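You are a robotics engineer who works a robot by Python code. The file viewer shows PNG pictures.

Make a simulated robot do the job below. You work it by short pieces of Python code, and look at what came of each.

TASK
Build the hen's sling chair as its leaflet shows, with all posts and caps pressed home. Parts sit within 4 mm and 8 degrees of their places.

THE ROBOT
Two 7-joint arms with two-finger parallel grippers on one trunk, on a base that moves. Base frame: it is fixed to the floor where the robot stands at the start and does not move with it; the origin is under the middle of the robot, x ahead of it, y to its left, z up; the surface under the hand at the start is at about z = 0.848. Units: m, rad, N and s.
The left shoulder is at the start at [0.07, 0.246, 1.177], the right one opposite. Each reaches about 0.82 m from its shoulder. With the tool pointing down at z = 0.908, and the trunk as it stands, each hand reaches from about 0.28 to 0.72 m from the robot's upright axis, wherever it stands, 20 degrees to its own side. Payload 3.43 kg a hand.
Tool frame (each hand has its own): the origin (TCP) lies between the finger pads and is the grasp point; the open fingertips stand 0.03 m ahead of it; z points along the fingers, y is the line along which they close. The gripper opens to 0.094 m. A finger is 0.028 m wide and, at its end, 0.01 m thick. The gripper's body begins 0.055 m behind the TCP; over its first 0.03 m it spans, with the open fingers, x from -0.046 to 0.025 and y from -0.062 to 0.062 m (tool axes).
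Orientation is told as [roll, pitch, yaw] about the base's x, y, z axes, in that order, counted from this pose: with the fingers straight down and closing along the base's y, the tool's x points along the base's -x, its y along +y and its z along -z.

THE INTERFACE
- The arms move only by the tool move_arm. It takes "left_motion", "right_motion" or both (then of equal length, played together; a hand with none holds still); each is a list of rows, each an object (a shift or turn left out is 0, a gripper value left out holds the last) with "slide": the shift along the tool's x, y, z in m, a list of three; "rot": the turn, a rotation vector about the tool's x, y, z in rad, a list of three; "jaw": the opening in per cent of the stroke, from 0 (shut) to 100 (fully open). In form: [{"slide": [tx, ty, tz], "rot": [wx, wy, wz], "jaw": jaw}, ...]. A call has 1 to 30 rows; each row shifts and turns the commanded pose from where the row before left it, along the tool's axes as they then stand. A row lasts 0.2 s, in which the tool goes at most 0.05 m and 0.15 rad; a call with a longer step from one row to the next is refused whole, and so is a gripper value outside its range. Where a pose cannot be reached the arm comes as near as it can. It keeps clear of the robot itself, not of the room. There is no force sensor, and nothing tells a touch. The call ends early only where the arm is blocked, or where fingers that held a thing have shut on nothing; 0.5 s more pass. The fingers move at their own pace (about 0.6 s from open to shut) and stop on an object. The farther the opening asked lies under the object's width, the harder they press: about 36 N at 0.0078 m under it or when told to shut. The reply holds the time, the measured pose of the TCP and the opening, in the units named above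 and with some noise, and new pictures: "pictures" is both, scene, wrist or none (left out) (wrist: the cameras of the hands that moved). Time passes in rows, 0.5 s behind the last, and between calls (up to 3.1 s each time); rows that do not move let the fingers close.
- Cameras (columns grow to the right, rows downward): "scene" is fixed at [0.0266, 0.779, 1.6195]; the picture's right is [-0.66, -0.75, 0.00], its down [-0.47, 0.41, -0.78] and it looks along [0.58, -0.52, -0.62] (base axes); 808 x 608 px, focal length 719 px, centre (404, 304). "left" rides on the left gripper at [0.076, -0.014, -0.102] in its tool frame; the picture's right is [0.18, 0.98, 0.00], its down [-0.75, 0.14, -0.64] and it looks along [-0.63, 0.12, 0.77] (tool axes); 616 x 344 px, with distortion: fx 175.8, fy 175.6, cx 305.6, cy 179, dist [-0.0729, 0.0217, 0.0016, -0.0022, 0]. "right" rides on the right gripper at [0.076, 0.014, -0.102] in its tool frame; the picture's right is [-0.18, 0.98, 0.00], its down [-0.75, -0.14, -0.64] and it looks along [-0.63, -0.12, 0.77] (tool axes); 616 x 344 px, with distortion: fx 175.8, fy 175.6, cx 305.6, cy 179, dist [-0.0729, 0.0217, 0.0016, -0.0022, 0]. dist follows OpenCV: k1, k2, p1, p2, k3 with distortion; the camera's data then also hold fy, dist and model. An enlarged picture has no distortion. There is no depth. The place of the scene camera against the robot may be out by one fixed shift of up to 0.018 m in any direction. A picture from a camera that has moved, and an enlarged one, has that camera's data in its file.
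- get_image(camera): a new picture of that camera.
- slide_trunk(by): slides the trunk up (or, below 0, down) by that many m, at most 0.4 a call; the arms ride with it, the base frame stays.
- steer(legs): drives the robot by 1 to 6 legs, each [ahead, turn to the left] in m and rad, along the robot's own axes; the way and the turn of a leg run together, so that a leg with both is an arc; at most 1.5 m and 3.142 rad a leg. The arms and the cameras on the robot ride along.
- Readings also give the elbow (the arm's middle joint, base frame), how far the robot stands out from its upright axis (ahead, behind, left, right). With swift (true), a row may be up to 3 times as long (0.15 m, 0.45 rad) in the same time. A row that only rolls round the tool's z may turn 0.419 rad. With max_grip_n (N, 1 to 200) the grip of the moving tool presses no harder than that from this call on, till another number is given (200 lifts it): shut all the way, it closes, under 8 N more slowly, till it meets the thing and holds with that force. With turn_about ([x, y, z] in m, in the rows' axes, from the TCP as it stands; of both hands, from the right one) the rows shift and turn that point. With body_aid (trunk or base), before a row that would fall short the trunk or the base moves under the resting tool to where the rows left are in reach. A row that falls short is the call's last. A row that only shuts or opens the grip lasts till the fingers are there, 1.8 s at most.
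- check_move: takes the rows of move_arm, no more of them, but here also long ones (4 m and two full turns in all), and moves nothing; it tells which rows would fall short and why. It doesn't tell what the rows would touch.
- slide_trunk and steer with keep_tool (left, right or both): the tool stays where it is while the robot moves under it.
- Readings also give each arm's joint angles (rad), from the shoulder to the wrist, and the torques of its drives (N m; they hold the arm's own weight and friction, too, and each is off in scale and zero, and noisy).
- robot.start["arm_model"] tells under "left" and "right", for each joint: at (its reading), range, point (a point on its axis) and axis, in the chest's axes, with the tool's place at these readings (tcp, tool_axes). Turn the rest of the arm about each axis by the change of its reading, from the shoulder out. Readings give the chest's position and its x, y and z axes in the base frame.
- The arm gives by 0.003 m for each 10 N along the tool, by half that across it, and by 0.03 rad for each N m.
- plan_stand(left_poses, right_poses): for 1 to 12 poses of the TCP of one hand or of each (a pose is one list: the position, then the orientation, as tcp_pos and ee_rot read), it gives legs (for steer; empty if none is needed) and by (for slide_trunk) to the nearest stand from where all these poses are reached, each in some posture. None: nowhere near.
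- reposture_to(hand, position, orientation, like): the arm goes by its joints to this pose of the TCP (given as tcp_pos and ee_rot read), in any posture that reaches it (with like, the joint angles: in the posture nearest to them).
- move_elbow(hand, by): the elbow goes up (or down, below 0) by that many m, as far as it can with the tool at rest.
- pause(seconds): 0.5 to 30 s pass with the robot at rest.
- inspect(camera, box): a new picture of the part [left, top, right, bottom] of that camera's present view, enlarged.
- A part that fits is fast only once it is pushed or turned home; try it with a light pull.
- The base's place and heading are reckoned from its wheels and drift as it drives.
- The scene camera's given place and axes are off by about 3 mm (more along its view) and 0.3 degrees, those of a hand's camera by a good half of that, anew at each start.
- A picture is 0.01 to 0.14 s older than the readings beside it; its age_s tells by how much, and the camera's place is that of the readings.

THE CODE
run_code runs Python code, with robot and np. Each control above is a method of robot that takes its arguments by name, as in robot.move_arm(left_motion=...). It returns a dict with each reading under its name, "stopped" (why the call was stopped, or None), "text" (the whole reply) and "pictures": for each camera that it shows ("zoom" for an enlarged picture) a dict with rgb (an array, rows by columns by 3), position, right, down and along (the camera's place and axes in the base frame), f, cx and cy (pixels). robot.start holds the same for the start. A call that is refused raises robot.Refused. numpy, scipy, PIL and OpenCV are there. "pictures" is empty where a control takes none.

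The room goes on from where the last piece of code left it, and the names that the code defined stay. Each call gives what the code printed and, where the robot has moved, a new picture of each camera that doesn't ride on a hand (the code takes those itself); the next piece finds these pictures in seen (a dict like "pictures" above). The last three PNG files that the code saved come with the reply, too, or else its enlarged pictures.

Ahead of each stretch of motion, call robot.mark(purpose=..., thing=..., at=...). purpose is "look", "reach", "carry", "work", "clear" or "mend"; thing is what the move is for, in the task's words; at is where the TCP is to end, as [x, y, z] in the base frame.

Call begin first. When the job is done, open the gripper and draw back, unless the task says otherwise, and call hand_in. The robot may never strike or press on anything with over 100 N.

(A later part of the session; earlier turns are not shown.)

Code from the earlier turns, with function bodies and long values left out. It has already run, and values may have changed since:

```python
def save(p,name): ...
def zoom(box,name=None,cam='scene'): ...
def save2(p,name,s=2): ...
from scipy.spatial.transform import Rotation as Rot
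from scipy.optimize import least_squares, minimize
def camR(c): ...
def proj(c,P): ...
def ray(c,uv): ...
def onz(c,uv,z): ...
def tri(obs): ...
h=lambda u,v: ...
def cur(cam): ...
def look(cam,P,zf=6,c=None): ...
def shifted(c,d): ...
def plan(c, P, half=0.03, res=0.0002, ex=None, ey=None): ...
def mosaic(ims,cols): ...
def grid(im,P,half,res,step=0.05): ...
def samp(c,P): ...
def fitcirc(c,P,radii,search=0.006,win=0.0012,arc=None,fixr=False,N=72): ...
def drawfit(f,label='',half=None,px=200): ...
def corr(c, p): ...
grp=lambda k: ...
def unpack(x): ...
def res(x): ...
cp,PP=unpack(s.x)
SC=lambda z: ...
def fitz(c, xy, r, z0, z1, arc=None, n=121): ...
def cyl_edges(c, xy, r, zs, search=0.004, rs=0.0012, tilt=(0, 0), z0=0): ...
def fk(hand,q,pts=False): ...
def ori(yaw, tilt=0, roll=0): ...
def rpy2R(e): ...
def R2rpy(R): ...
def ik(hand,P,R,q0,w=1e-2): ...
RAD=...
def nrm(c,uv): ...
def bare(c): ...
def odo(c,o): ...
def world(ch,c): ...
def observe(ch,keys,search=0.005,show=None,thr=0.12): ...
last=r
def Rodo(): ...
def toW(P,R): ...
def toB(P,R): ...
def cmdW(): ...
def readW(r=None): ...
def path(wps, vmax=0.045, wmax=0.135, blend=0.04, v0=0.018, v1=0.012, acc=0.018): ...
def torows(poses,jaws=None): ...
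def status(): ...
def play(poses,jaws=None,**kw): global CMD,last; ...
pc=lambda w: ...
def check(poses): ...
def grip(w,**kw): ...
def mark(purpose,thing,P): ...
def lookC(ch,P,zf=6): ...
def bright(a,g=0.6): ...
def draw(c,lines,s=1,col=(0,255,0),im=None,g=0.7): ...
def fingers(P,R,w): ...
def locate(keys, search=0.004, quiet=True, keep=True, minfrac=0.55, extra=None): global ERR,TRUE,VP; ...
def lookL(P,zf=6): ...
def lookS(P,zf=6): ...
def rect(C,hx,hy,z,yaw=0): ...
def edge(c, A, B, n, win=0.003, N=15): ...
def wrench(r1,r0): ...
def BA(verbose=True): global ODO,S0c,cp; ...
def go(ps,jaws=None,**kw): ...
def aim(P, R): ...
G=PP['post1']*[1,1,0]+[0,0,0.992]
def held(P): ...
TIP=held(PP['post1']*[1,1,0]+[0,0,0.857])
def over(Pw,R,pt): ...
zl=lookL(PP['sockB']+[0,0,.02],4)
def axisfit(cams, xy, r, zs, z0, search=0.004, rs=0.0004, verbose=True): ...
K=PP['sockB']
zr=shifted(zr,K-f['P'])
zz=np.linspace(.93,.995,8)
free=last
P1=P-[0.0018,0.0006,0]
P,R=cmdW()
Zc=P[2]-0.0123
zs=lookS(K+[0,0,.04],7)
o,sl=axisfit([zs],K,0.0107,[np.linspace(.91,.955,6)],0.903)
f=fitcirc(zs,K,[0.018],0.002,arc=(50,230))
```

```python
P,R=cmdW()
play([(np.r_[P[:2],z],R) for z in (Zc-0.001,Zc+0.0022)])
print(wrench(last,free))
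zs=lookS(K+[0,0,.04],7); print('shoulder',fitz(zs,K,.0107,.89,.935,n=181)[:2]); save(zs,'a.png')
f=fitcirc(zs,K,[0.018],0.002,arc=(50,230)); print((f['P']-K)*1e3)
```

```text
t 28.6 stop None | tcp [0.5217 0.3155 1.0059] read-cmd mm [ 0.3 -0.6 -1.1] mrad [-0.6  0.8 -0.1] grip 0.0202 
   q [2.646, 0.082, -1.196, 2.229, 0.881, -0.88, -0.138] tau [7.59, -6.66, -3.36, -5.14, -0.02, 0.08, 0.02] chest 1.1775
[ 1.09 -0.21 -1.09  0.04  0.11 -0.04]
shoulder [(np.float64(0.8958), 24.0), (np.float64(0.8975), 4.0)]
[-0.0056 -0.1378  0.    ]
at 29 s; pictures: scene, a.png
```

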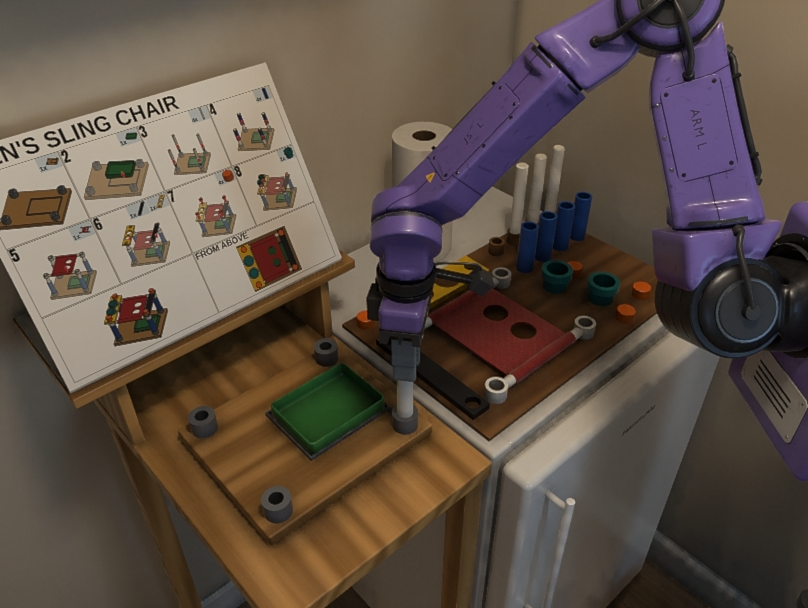

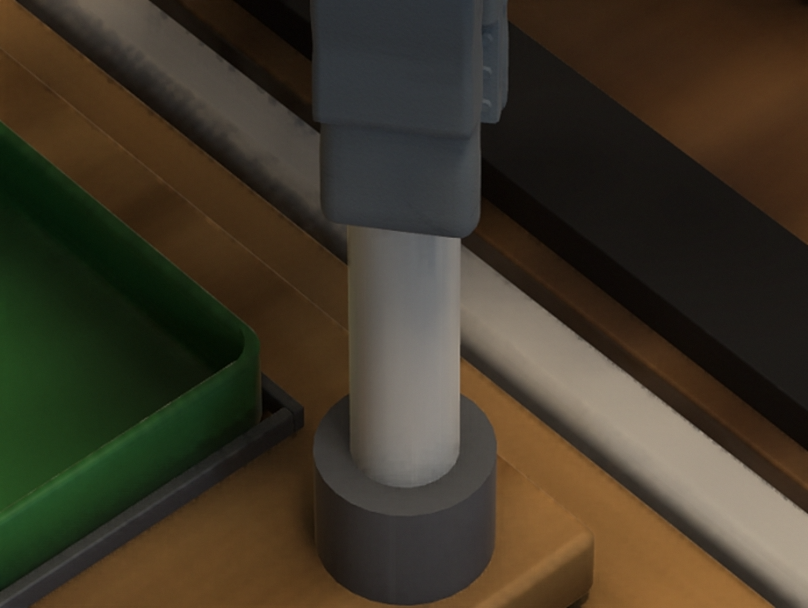

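```python
def reach_post(k,name,R,prev,via=None,lift=0.085):
    global G,RG
    P,Rc=cmdW()
    mark('clear',prev,P+[0,0,0.07]); grip(0.036)
    G=PP[k]*[1,1,0]+[0,0,0.992]; RG=R; Gc=G-[0.0015,0,0.001]
    mark('reach',name,G)
    ps=path([(P+[0,0,lift+0.015],Rc,0.03)]+(via or [])+[(Gc+[0,0,0.1],R,0.035),(Gc+[0,0,0.02],R)])
    go(ps)
    locate(['sl1','sl2','sl3','sl4','ring3','yh1','yc1','yc2','cup2','cap3'])
    print('off',(TRUE[1].T@(G+[0,0,.02]-TRUE[0])*1e3).round(1))
def take_post(k):
    global TIP
    ps=path([aim(G,RG)]); play(ps+[ps[-1]],{len(ps):0})
    locate(['sl1','sl2','sl3','sl4','ring3','yh1','yc1','cup2'])
    TIP=held(PP[k]*[1,1,0]+[0,0,0.858]); TIP[1]=0; print(TIP)
reach_post('post2','second post',ori(-10,10),'first post')
save2(cur('left'),'a.png')
zs=lookS(PP['sockB']+[0,0,.07],4.5); save(zs,'b.png')
axisfit([zs],PP['sockB'],0.0107,[np.linspace(.91,1.02,8)],0.9); print(fitz(zs,PP['sockB'],.0107,1.02,1.045)[:2])
```

```text
t 29.4 stop None | tcp [0.5216 0.3163 1.0068] read-cmd mm [ 0.2  0.2 -0.2] mrad [-0.6  0.8 -0.1] grip 0.0363 
   q [2.649, 0.079, -1.197, 2.231, 0.88, -0.883, -0.136] tau [6.78, -6.76, -2.73, -4.3, 0.02, -0.07, 0.01] chest 1.1778
t 33.4 stop None | tcp [ 0.735  -0.1538  1.0122] read-cmd mm [ 0.2 -0.1  1.2] mrad [-0.3 -1.4 -0.3] grip 0.0363 
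   q [2.171, -0.169, -0.351, 1.119, 0.686, -1.127, 0.524] tau [18.06, 0.9, -2.86, -6.5, -0.07, 0.26, -0.03] chest 1.1775
located by ['sl1', 'sl2', 'sl3', 'sl4', 'ring3', 'yh1', 'yc1', 'yc2'] res 1.0 true [ 0.7351 -0.154   1.012 ] true-cmd mm [ 0.3 -0.3  1. ] mrad [ 0.9 -1.3 -0.5]
off [-1.2  0.5  0.2]
  n [0.67 0.75] [(-0.05, 10.75), (-0.1, 10.65), (-0.07, 10.67), (-0.15, 10.7), (-0.2, 10.75), (-0.05, 10.8), (-0.05, 10.8), (-0.02, 10.82)]
[(np.float64(1.0323), 25.7), (np.float64(1.0365), 2.8)]
at 33 s; pictures: scene, a.png, b.png
```

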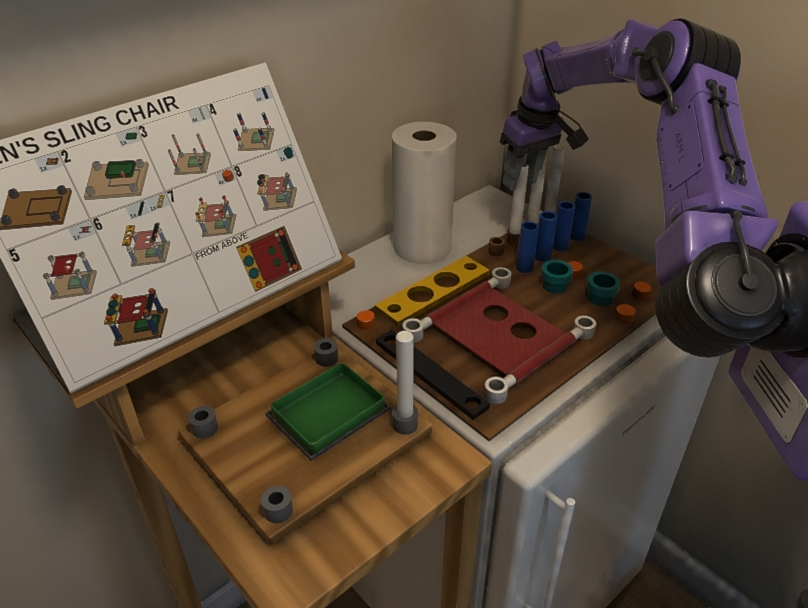

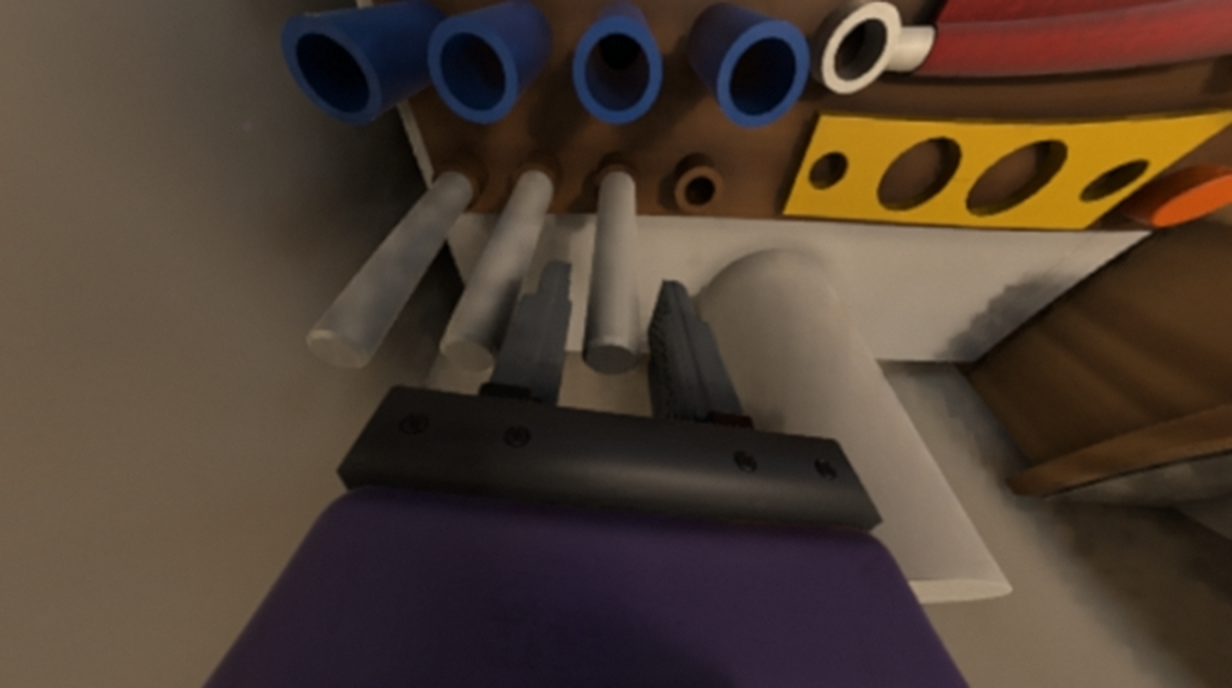

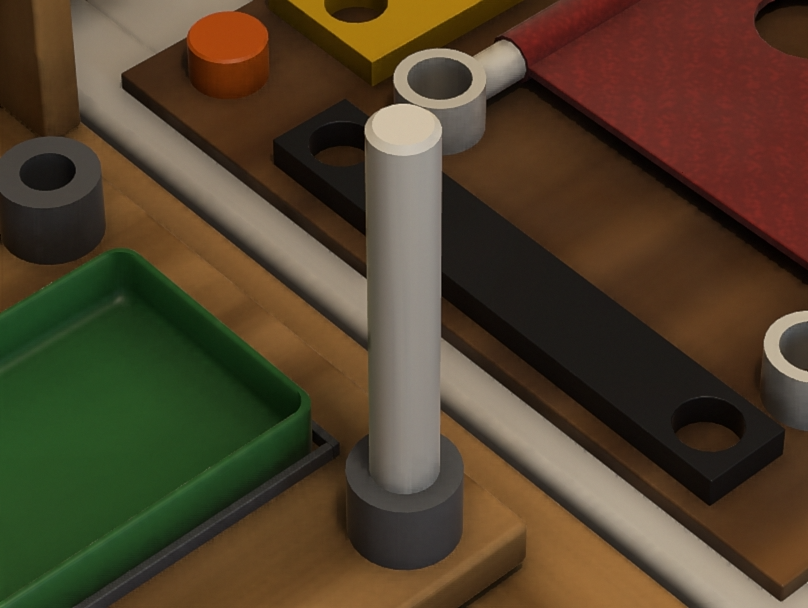

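```python
RAD['top']=[0.0087]
for k in 'ABCD': PP['top'+k]=np.r_[PP['sock'+k][:2],1.0344]
def carry_post(name,s,Rt,via=[]):
    global K
    K=PP['sock'+s]; P,R=cmdW(); Ht=over(K+[0,0,0.006],Rt,TIP)-[0.001,0.001,0.0005]
    mark('carry',name,Ht-[0,0,0.03])
    ps=path([(P+[0,0,0.08],R,0.04)]+via+[(Ht+[0,0,0.03],Rt,0.02),(Ht,Rt)],v0=0.012)
    go(ps)
def meas_post(lm):
    global o,sl,zsh,free
    free=last
    locate(lm)
    zl=lookL(K+[0,0,.02],4);zs=lookS(K+[0,0,.04],7); cs=[]
    for c in (zl,zs):
        f=fitcirc(c,K,RAD['sock'],0.003); print('socket',((f['P']-K)*1e3).round(2),f['r'],round(f['med'],3),f['n']); cs.append(shifted(c,K-f['P']))
    o,sl=axisfit(cs,K,0.0107,[np.linspace(.935,.97,6),np.linspace(.935,.985,8)],0.903); print('offset',o*1e3,'slope',sl*1e3)
    t=fitz(cs[1],K[:2]+o+sl*.02,.0107,.915,.935); zsh=t[0][0]; print('shoulder',t[:2])
    save(draw(zl,[],2),'a.png');save(zs,'b.png')
take_post('post2')
carry_post('second post','A',ori(48,10),[([0.70,0.0,1.075],ori(5,10),0.06),([0.615,0.33,1.075],ori(32,10),0.08)])
meas_post(['sockB','sockC','sockD','bh1','bh2','topB'])
```

```text
t 34.7 stop None | tcp [ 0.737  -0.1539  0.9911] read-cmd mm [ 1.  -0.6  0.1] mrad [ 0.7 -2.7  0.2] grip 0.0199 
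   q [2.133, -0.164, -0.349, 1.11, 0.679, -1.089, 0.511] tau [18.35, 1.05, -2.69, -6.89, -0.01, 0.1, 0.05] chest 1.1775
located by ['sl1', 'sl2', 'sl3', 'sl4', 'ring3', 'yh1', 'yc1'] res 0.9 true [ 0.737  -0.1545  0.9916] true-cmd mm [ 0.9 -1.1  0.6] mrad [ 2.8 -2.3  0.7]
[0.0241 0.     0.1315]
t 39.5 stop None | tcp [0.5221 0.5271 1.035 ] read-cmd mm [-1.5 -0.7  0.2] mrad [5.  3.4 1.5] grip 0.0199 
   q [2.676, 0.49, -1.593, 1.784, 0.951, -0.946, -0.311] tau [3.09, -12.36, -3.87, -5.87, 0.06, 0.24, -0.03] chest 1.1773
located by ['sockD'] res 0.0 true [0.5221 0.5274 1.0351] true-cmd mm [-1.6 -0.4  0.3] mrad [5.5 3.3 1.9]
socket [-0.38 -0.2   0.  ] [0.018  0.0094] 0.063 97
socket [-0.07 -0.1   0.  ] [0.018  0.0094] 0.034 105
  n [-0.83  0.56] [(2.2, 10.93), (2.2, 10.93), (2.2, 10.93), (2.23, 10.96), (2.2, 10.98), (2.2, 10.98)]
  n [0.43 0.9 ] [(-0.27, 10.82), (-0.37, 10.82), (-0.47, 10.82), (-0.57, 10.82), (-0.67, 10.82), (-0.77, 10.82), (-0.87, 10.82), (-1.37, 10.42)]
offset [-1.9024  1.1158] slope [ -8.2329 -12.0169]
shoulder [(np.float64(0.925), 63.2), (np.float64(0.924), 1.5)]
at 39 s; pictures: scene, a.png, b.png
```

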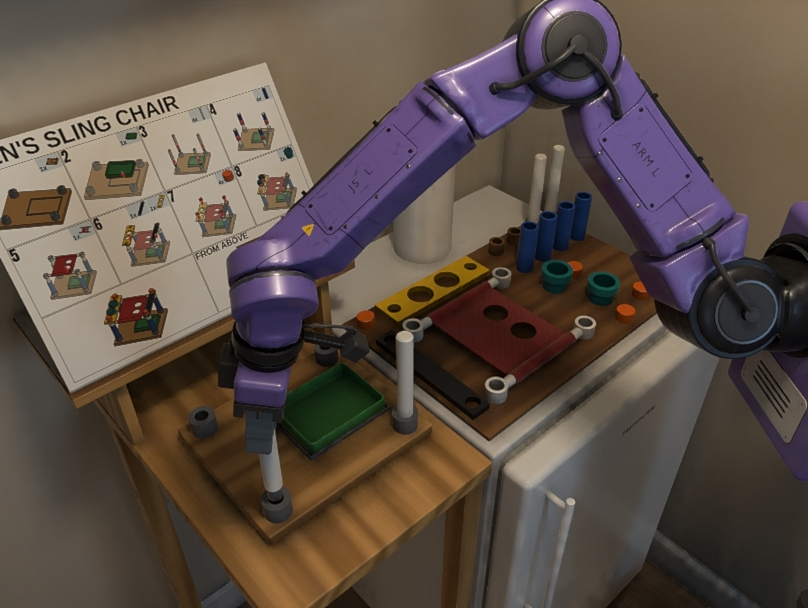

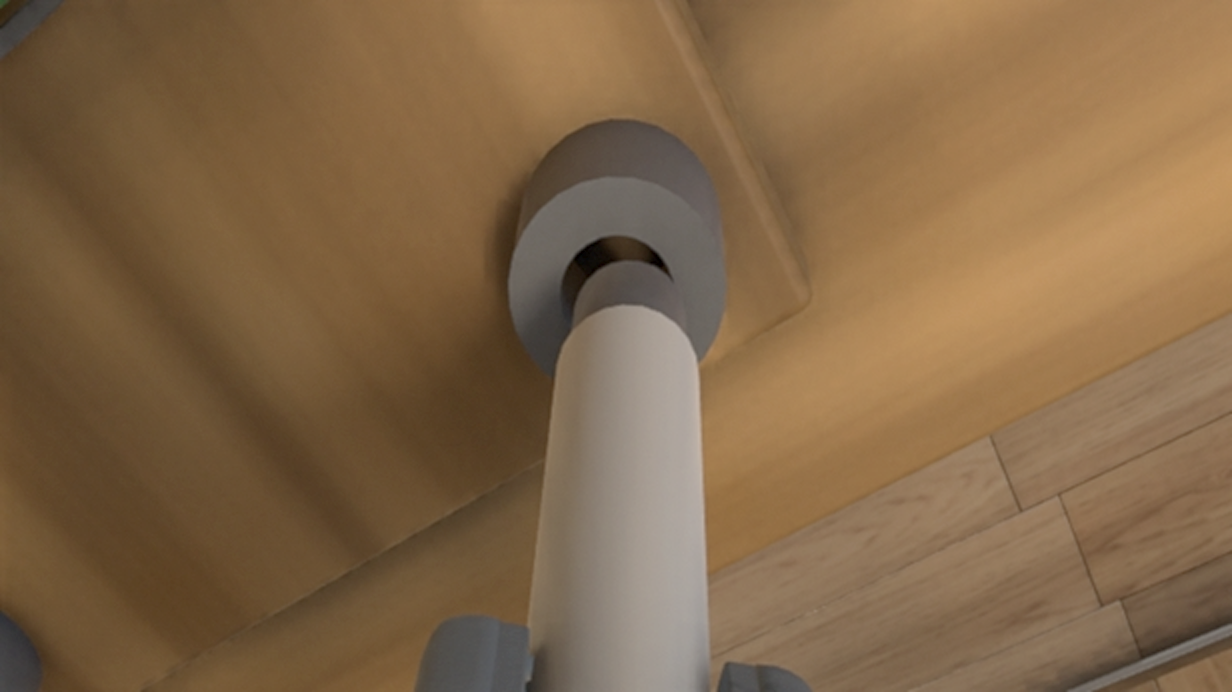

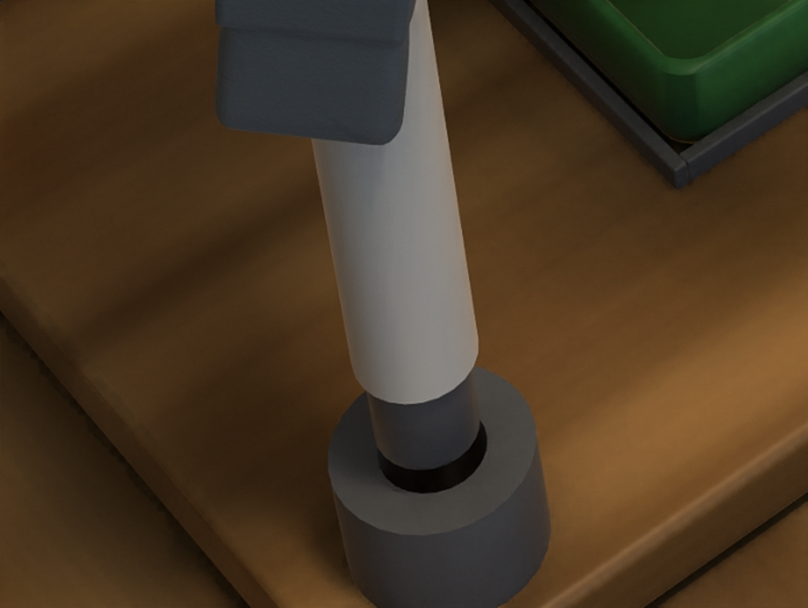

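```python
def corrected(pivot,o,sl):
    P,R=cmdW(); dR=Rot.from_rotvec([sl[1],-sl[0],0]).as_matrix()
    return pivot+dR@(P-pivot)-[o[0],o[1],0],dR@R
def enter_post():
    global zsh
    P1,R1=corrected(np.r_[K[:2],0.903],o,sl); D=zsh-0.908
    play([(P1-[0,0,d],R1) for d in (0.001,0.004,0.008,0.5*(0.008+D),D)])
    w=wrench(last,free); zs=lookS(K+[0,0,.04],7); t=fitz(zs,K,.0107,.90,.935,n=141); zsh=t[0][0]; print(w,'shoulder',t[:2]); save(zs,'a.png')
    axisfit([zs],K,0.0107,[np.linspace(.92,.96,5)],0.903)
    return abs(zsh-0.908)<0.002
def press_post(name):
    P,R=cmdW(); D=zsh-0.8957; Zc=P[2]-D
    mark('work',name,[P[0],P[1],Zc])
    play([(P-[0,0,d],R) for d in (0.35*D,0.7*D,D,D+0.0035,D+0.007)]); z1=readW()[0][2]
    zs=lookS(K+[0,0,.04],7); t=fitz(zs,K,.0107,.89,.935,n=181); print(wrench(last,free),'shoulder',t[:2]); save(zs,'b.png')
    if t[0][0]>0.8965: return False
    play([(np.r_[P[:2],z],R) for z in (Zc-0.001,Zc+0.0028)])
    zs=lookS(K+[0,0,.04],7); t=fitz(zs,K,.0107,.89,.935,n=181); print(wrench(last,free),'after pull: shoulder',t[:2],'tcp rose',round((readW()[0][2]-z1)*1e3,1)); save(zs,'b.png')
    f=fitcirc(zs,K,[0.018],0.002,arc=(60,240)); print('socket',(f['P']-K)*1e3)
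    return t[0][0]<0.8965
if enter_post(): print(press_post('second post'))
```

```text
t 40.8 stop None | tcp [0.5257 0.528  1.0202] read-cmd mm [-0.9 -0.3  2.4] mrad [2.  0.8 0.4] grip 0.0199 
   q [2.669, 0.534, -1.569, 1.763, 0.948, -0.929, -0.307] tau [3.56, -11.95, -3.26, -5.52, 0.25, 0.3, -0.01] chest 1.1772
[-0.28  0.79  1.72 -0.13  0.23 -0.  ] shoulder [(np.float64(0.9095), 52.3), (np.float64(0.9008), 3.6)]
  n [0.43 0.9 ] [(0.35, 10.75), (0.38, 10.77), (0.4, 10.75), (0.43, 10.77), (0.45, 10.75)]
t 42.2 stop None | tcp [0.5262 0.5288 1.0064] read-cmd mm [-0.4  0.5  9.4] mrad [4.1 0.2 2.6] grip 0.0199 
   q [2.667, 0.567, -1.55, 1.758, 0.946, -0.89, -0.325] tau [3.36, -4.86, 0.71, -1.11, 0.1, -0.16, -0.02] chest 1.1758
[-2.18  2.24 19.74 -0.36 -0.02 -0.05] shoulder [(np.float64(0.8958), 24.3), (np.float64(0.8975), 3.4)]
t 42.8 stop None | tcp [0.5264 0.529  1.0064] read-cmd mm [-0.2  0.7 -0.4] mrad [3.2 3.7 1.9] grip 0.0199 
   q [2.67, 0.557, -1.553, 1.766, 0.942, -0.892, -0.325] tau [3.89, -13.55, -3.03, -6.86, 0.7, 0.7, -0.02] chest 1.1754
[-1.96  1.01 -0.2  -0.33  0.58  0.02] after pull: shoulder [(np.float64(0.8958), 26.1), (np.float64(0.8975), 3.6)] tcp rose 0.0
socket [ 0.005  -0.0522  0.    ]
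True
at 43 s; pictures: scene, a.png, b.png
```

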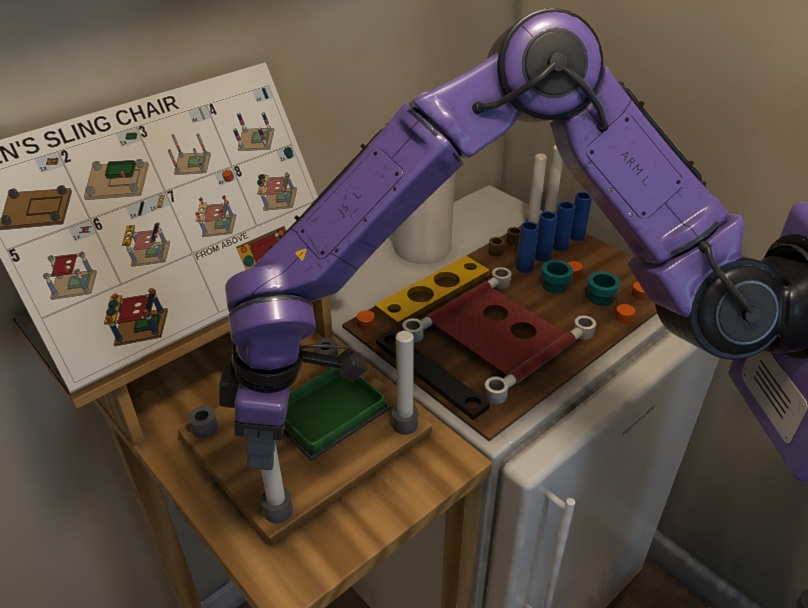

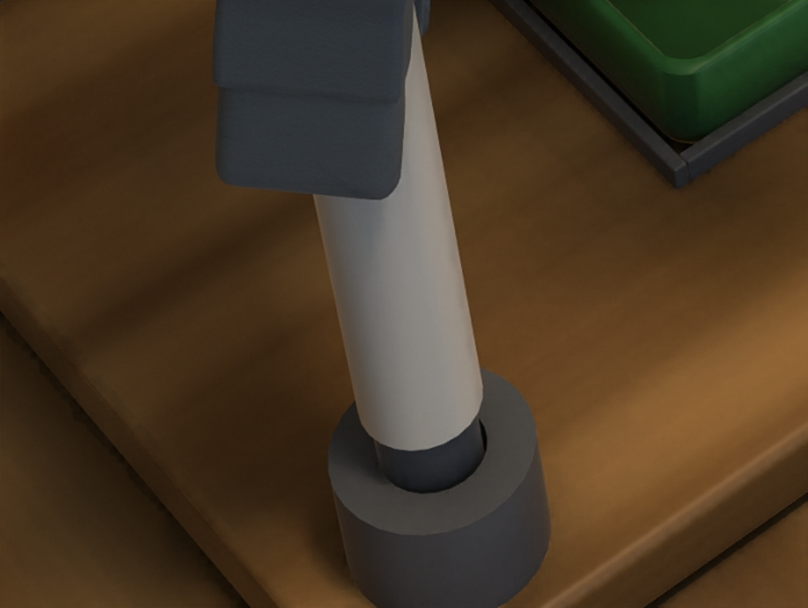

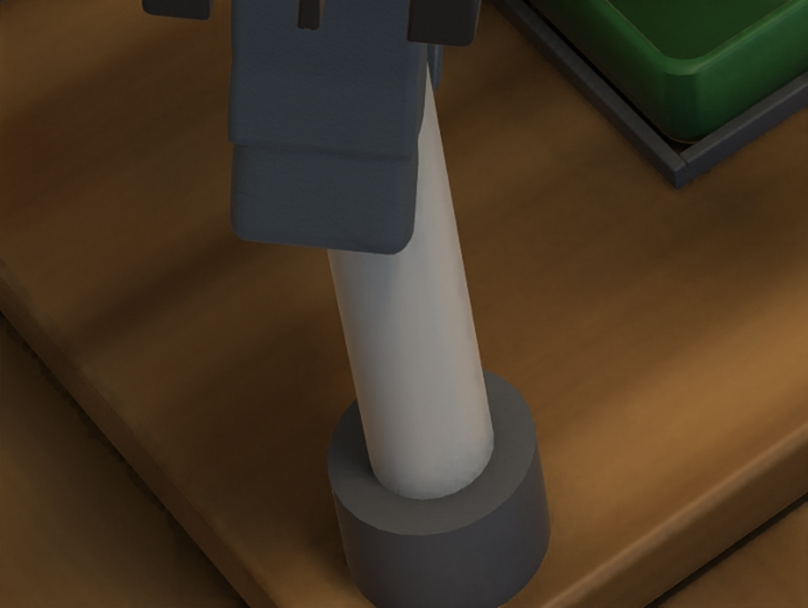

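```python
def press_post(name):
    P,R=cmdW(); D=zsh-0.8957; Zc=readW()[0][2]-0.0004-D; D=P[2]-Zc
    mark('work',name,[P[0],P[1],Zc])
    play([(P-[0,0,d],R) for d in (0.35*D,0.7*D,D,D+0.004,D+0.008)]); z1=readW()[0][2]
    zs=lookS(K+[0,0,.04],7); t=fitz(zs,K,.0107,.89,.935,n=181); print(wrench(last,free),'shoulder',t[:2]); save(zs,'b.png')
    if t[0][0]>0.8965: return False
    play([(np.r_[P[:2],z],R) for z in (z1-0.002,z1+0.0022)])
    zs=lookS(K+[0,0,.04],7); t=fitz(zs,K,.0107,.89,.935,n=181); print(wrench(last,free),'after pull: shoulder',t[:2],'tcp rose',round((readW()[0][2]-z1)*1e3,1)); save(zs,'b.png')
    f=fitcirc(zs,K,[0.018],0.002,arc=(60,240)); print('socket',(f['P']-K)*1e3)
    return t[0][0]<0.8965
P,R=cmdW(); play([(P+[0,0,0.002],R)])
zs=lookS(K+[0,0,.04],7); t=fitz(zs,K,.0107,.89,.935,n=181); print(wrench(last,free),t[:2])
f=fitcirc(zs,K,[0.018],0.002,arc=(60,240)); print('socket',(f['P']-K)*1e3); axisfit([zs],K,0.0107,[np.linspace(.91,.95,5)],0.903)
```

```text
t 43.5 stop None | tcp [0.5262 0.5285 1.0066] read-cmd mm [-0.4  0.2 -2.2] mrad [ 4.1  0.2 -1.4] grip 0.0199 
   q [2.67, 0.555, -1.553, 1.766, 0.942, -0.892, -0.325] tau [2.9, -14.97, -3.59, -6.95, 0.44, 0.06, 0.09] chest 1.1761
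[-1.09  3.01 -5.49 -0.01  0.01 -0.13] [(np.float64(0.8975), 5.4), (np.float64(0.8962), 3.7)]
socket [1.2602 0.7648 0.    ]
  n [0.43 0.9 ] [(1.23, 10.77), (1.23, 10.77), (1.25, 10.75), (1.25, 10.75), (1.25, 10.75)]
at 44 s; pictures: scene, 383_zoom.png
```

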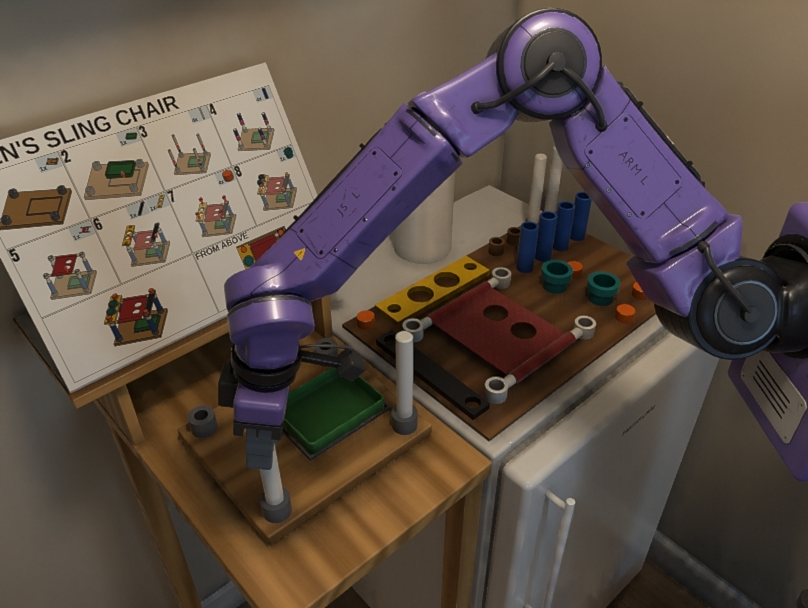

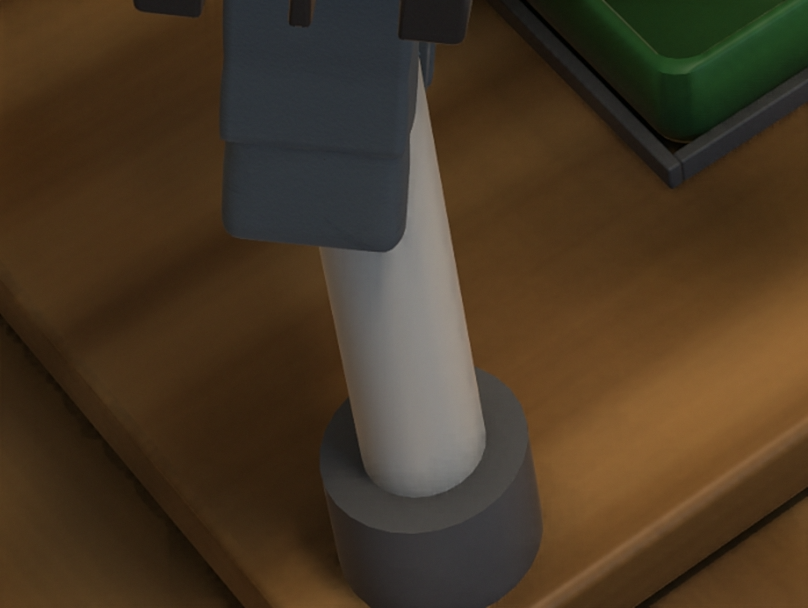

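```python
SOCK0={k:PP['sock'+k].copy() for k in 'ABCD'}; C0=np.mean(list(SOCK0.values()),0); BASE=np.zeros(3)
def base_update(keys='ABCD'):
    global BASE
    ob={}
    for k in keys:
        Kk=PP['sock'+k]; z=lookS(Kk,7); a=np.degrees(np.arctan2(*(z['position']-Kk)[1::-1]))
        try: f=fitcirc(z,Kk,[0.018],0.003,0.0008,arc=(a-110,a+110),fixr=True)
        except Exception: continue
        ok=f['med']<0.07 and f['n']>55
        print(' ',k,((f['P']-Kk)[:2]*1e3).round(2),round(f['med'],3),f['n'],'' if ok else 'REJ')
        if ok: ob[k]=f['P'][:2]
    T=lambda b,k:(Rot.from_euler('z',b[2]).apply(SOCK0[k]-C0)+C0+[b[0],b[1],0])
    s=least_squares(lambda b:np.r_[np.concatenate([T(b,k)[:2]-p for k,p in ob.items()])/1e-4,(b-BASE)/[.003,.003,.02]],BASE,x_scale=1e-3,loss='soft_l1'); BASE=s.x
    for k in 'ABCD': PP['sock'+k]=T(BASE,k); PP['top'+k][:2]=PP['sock'+k][:2]
    print('base',(BASE*1e3).round(2),'res',np.abs(s.fun[:-3]).max().round(1))
reach_post('post3','third post',ori(-15,17),'second post',via=[([0.63,0.30,1.11],ori(25,12),0.1)])
base_update()
save2(cur('left'),'a.png')
```

```text
t 44.5 stop None | tcp [0.5256 0.5274 1.0104] read-cmd mm [-1.  -0.9  1.6] mrad [-2.5 -7.1 -2. ] grip 0.0359 
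   q [2.679, 0.553, -1.559, 1.766, 0.944, -0.899, -0.325] tau [3.3, -12.69, -4.13, -5.63, 0.07, 0.16, -0.03] chest 1.1763
t 49.6 stop None | tcp [ 0.7342 -0.2056  1.0115] read-cmd mm [-0.7 -0.8  0.5] mrad [ 0.8 -0.5  2.3] grip 0.0359 
   q [2.145, -0.222, -0.295, 1.066, 0.586, -0.995, 0.524] tau [18.84, 0.76, -2.51, -6.79, -0.07, 0.33, -0.04] chest 1.1763
located by ['sl1', 'sl2', 'sl3', 'sl4', 'yh1', 'yc1'] res 0.6 true [ 0.7343 -0.206   1.0127] true-cmd mm [-0.6 -1.2  1.7] mrad [ 2.4 -0.5  2.4]
off [-1.4  1.7  1.2]
  A [1.47 1.21] 0.034 71 
  B [-0.01  1.2 ] 0.036 70 
  C [-0.1  -0.03] 0.036 70 
  D [ 1.45 -0.01] 0.031 71 
base [ 0.7   0.59 -7.03] res 0.6
at 50 s; pictures: scene, a.png
```

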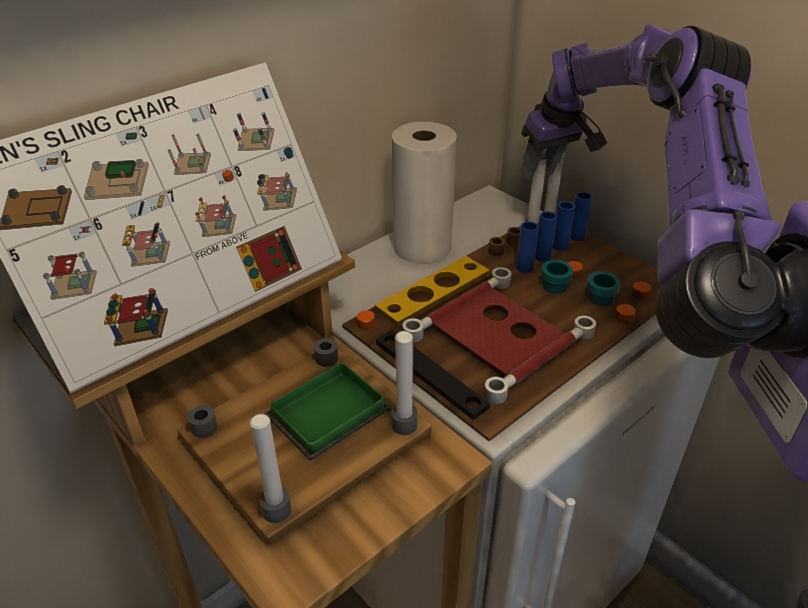

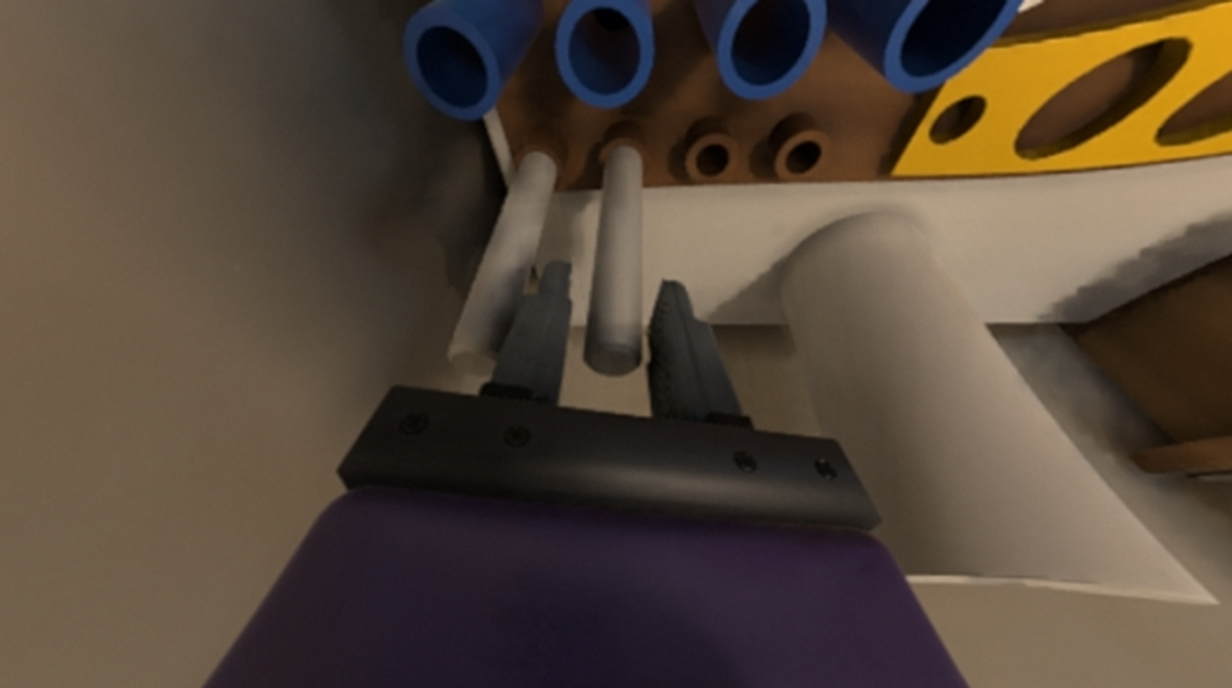

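```python
def press_post(name):
    P,R=cmdW(); D=zsh-0.8957; Zc=readW()[0][2]-0.0008-D; D=P[2]-Zc
    mark('work',name,[P[0],P[1],Zc])
    play([(P-[0,0,d],R) for d in (0.35*D,0.7*D,D,D+0.004,D+0.008)]); z1=readW()[0][2]
    zs=lookS(K+[0,0,.04],7); t=fitz(zs,K,.0107,.89,.935,n=181); print(wrench(last,free),'shoulder',t[:2]); save(zs,'a.png')
    if t[0][0]>0.8965: return False
    play([(np.r_[P[:2],z],R) for z in (z1-0.003,z1+0.0012)])
    zs=lookS(K+[0,0,.04],7); f=fitcirc(zs,K,[0.018],0.002,arc=(50,250)); print('socket',(f['P']-K)*1e3)
    t=fitz(zs,f['P'],.0107,.89,.935,n=181); print(wrench(last,free),'after pull: shoulder',t[:2],'tcp rose',round((readW()[0][2]-z1)*1e3,1)); save(zs,'b.png')
    return t[0][0]<0.8965
take_post('post3')
carry_post('third post','C',ori(25,17),[([0.703,0.12,1.072],ori(10,17),0.08)])
meas_post(['sockD','bh2','ring4','yh2','yc2','cap4'])
```

```text
t 50.9 stop None | tcp [ 0.7365 -0.2051  0.9898] read-cmd mm [-0.4 -1.6 -0.5] mrad [ 5.  -1.6  5.3] grip 0.0235 
   q [2.105, -0.215, -0.297, 1.059, 0.578, -0.956, 0.51] tau [19.12, 0.73, -2.24, -6.47, -0.06, 0.25, -0.03] chest 1.1764
located by ['sl1', 'sl2', 'sl3', 'sl4', 'yh1', 'yc1'] res 0.8 true [ 0.7368 -0.2057  0.9896] true-cmd mm [-0.2 -2.2 -0.7] mrad [ 6.2 -0.5  4.5]
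[0.0389 0.     0.1257]
t 54.9 stop None | tcp [0.7021 0.3171 1.0338] read-cmd mm [-1.1  0.6  1.1] mrad [-2.5 -1.5 -1. ] grip 0.0236 
   q [2.683, 0.318, -0.937, 1.765, 0.459, -0.668, 0.087] tau [8.94, -9.42, -1.44, -6.24, 0.05, 0.4, -0.04] chest 1.1763
located by ['sockD', 'cap4'] res 0.2 true [0.7023 0.3172 1.033 ] true-cmd mm [-0.8  0.7  0.3] mrad [-3.1 -1.4 -1. ]
socket [-0.12  0.05  0.  ] [0.018  0.0094] 0.04 99
socket [0.05 0.02 0.  ] [0.018  0.0094] 0.035 111
  n [-0.53  0.85] [(-1.65, 10.94), (-1.47, 10.92), (-1.35, 10.94), (-1.17, 10.92), (-1.07, 10.92), (-0.92, 10.92)]
  n [0.55 0.83] [(-1.42, 10.67), (-1.37, 10.72), (-1.32, 10.72), (-1.25, 10.75), (-1.2, 10.75), (-1.12, 10.77), (-1.07, 10.77), (-0.97, 10.77)]
offset [ 0.4853 -2.3827] slope [-10.2888  17.3593]
shoulder [(np.float64(0.9245), 65.2), (np.float64(0.9233), 3.4)]
at 55 s; pictures: scene, a.png, b.png
```

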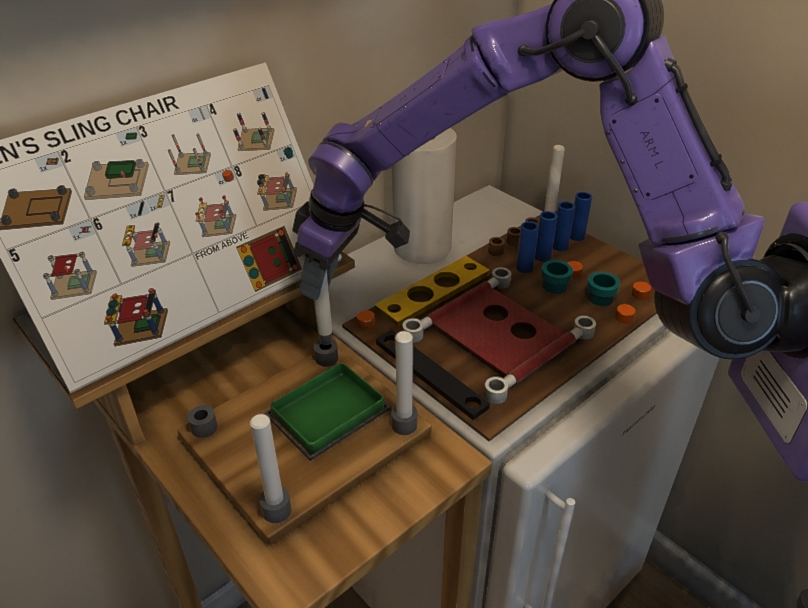

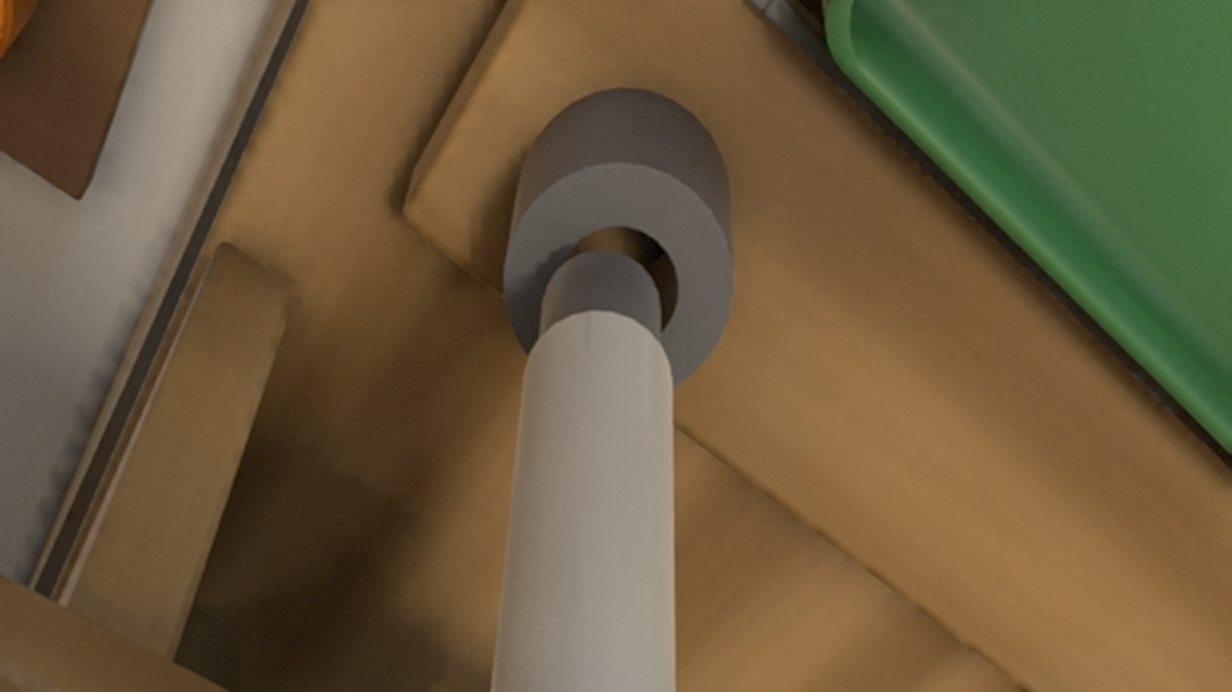

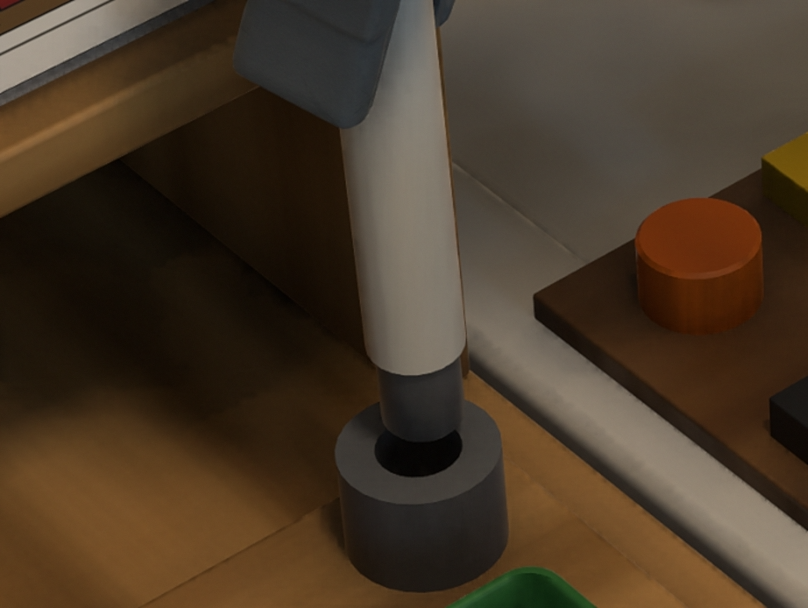

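```python
print(enter_post())
locate(['sockD','cap4'],keep=False)
zl=lookL(K+[0,0,.02],4);zs=lookS(K+[0,0,.04],7)
print(axisfit([zl,zs],K,0.0107,[np.linspace(.92,.96,6),np.linspace(.92,.97,8)],0.89))
save2(cur('left'),'b.png')
```

```text
t 56.3 stop None | tcp [0.7033 0.3172 1.0154] read-cmd mm [-0.8  0.6 -0.8] mrad [ 1.5  1.4 -0.5] grip 0.0236 
   q [2.635, 0.332, -0.918, 1.759, 0.449, -0.634, 0.087] tau [9.32, -8.68, -1.54, -6.36, -0.01, 0.42, -0.06] chest 1.1763
[-1.3  -1.14  0.91  0.17 -0.16  0.05] shoulder [(np.float64(0.9075), 68.9), (np.float64(0.9005), 2.0)]
  n [0.55 0.83] [(0.03, 10.82), (0.0, 10.8), (0.0, 10.8), (0.0, 10.8), (0.0, 10.8)]
True
located by ['sockD', 'cap4'] res 0.1 true [0.703  0.3167 1.0156] true-cmd mm [-1.1  0.1 -0.6] mrad [ 1.3  1.6 -0.9]
  n [-0.55  0.83] [(0.35, 10.84), (0.33, 10.87), (0.28, 10.87), (0.23, 10.87), (0.2, 10.84), (0.23, 10.82)]
  n [0.55 0.83] [(0.03, 10.82), (0.03, 10.77), (0.03, 10.77), (0.0, 10.8), (0.0, 10.8), (0.0, 10.8), (0.0, 10.8), (0.03, 10.82)]
(array([-0.0004,  0.0003]), array([ 0.0031, -0.0025]))
at 56 s; pictures: scene, a.png, b.png
```

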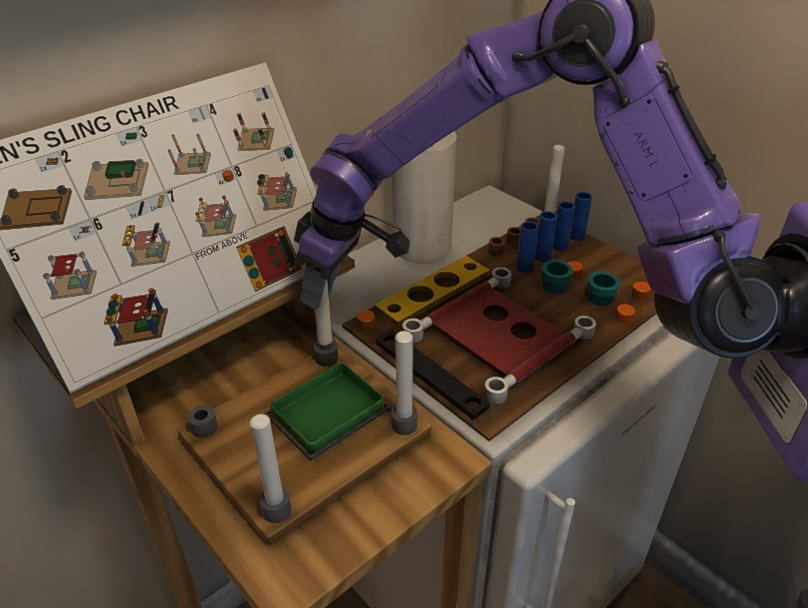

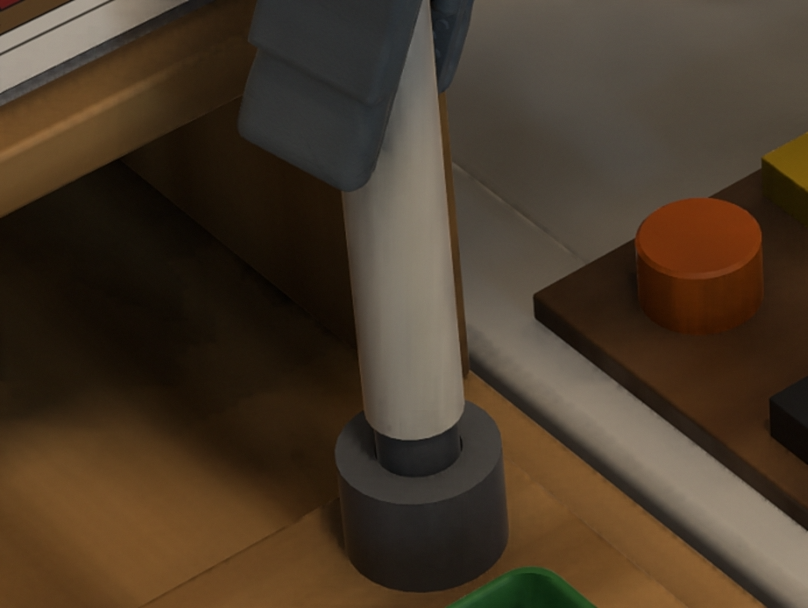

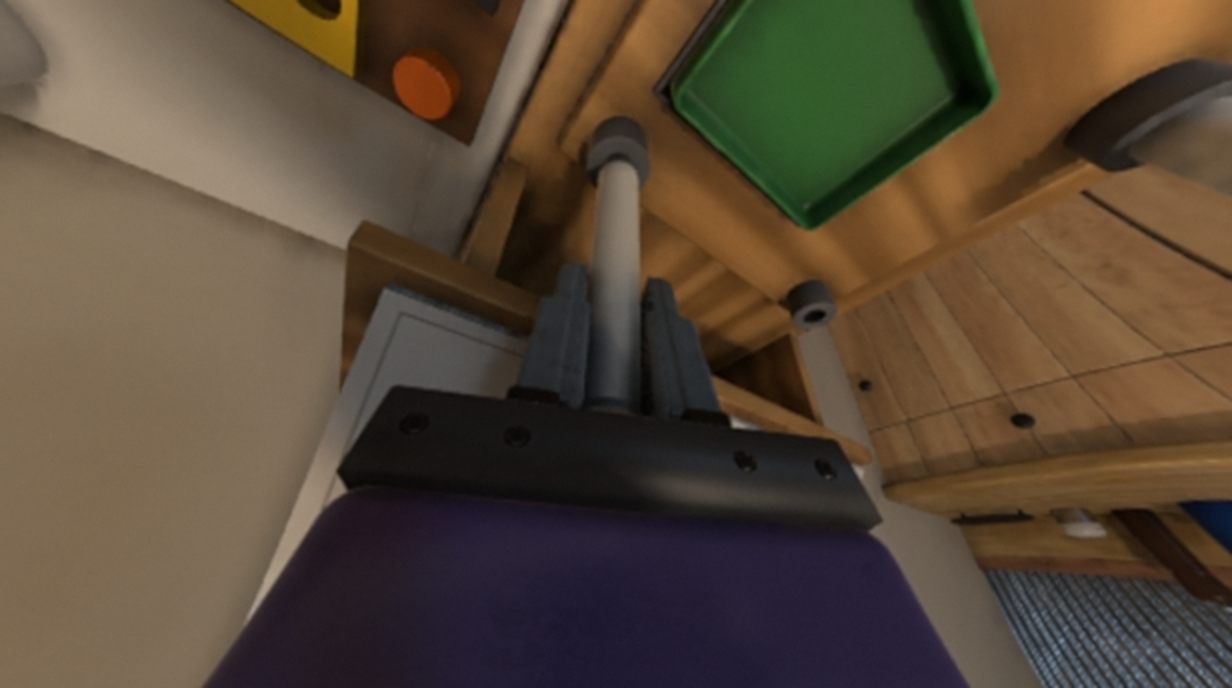

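```python
print(press_post('third post'))
```

```text
t 57.6 stop None | tcp [0.703  0.3167 1.0052] read-cmd mm [-1.1  0.1 10.4] mrad [ 3.1 -4.5  0.2] grip 0.0236 
   q [2.618, 0.356, -0.904, 1.761, 0.443, -0.59, 0.072] tau [4.16, -2.65, 1.62, 0.32, 0.22, -1.18, 0.02] chest 1.1763
[ 1.12  3.07 17.89  0.19 -0.42 -0.06] shoulder [(np.float64(0.8958), 19.5), (np.float64(0.8975), 2.6)]
t 58.4 stop None | tcp [0.703  0.3167 1.0053] read-cmd mm [-1.1  0.1 -1.1] mrad [ 3.2 -0.   0.8] grip 0.0236 
   q [2.625, 0.349, -0.908, 1.768, 0.443, -0.599, 0.073] tau [10.53, -10.22, -1.23, -6.42, 0.15, 0.13, -0.01] chest 1.1765
socket [-0.1175 -0.0412  0.    ]
[ 2.18  1.34 -3.92  0.24 -0.    0.04] after pull: shoulder [(np.float64(0.8958), 21.4), (np.float64(0.8972), 2.4)] tcp rose 0.1
True
at 58 s; pictures: scene, a.png, b.png
```

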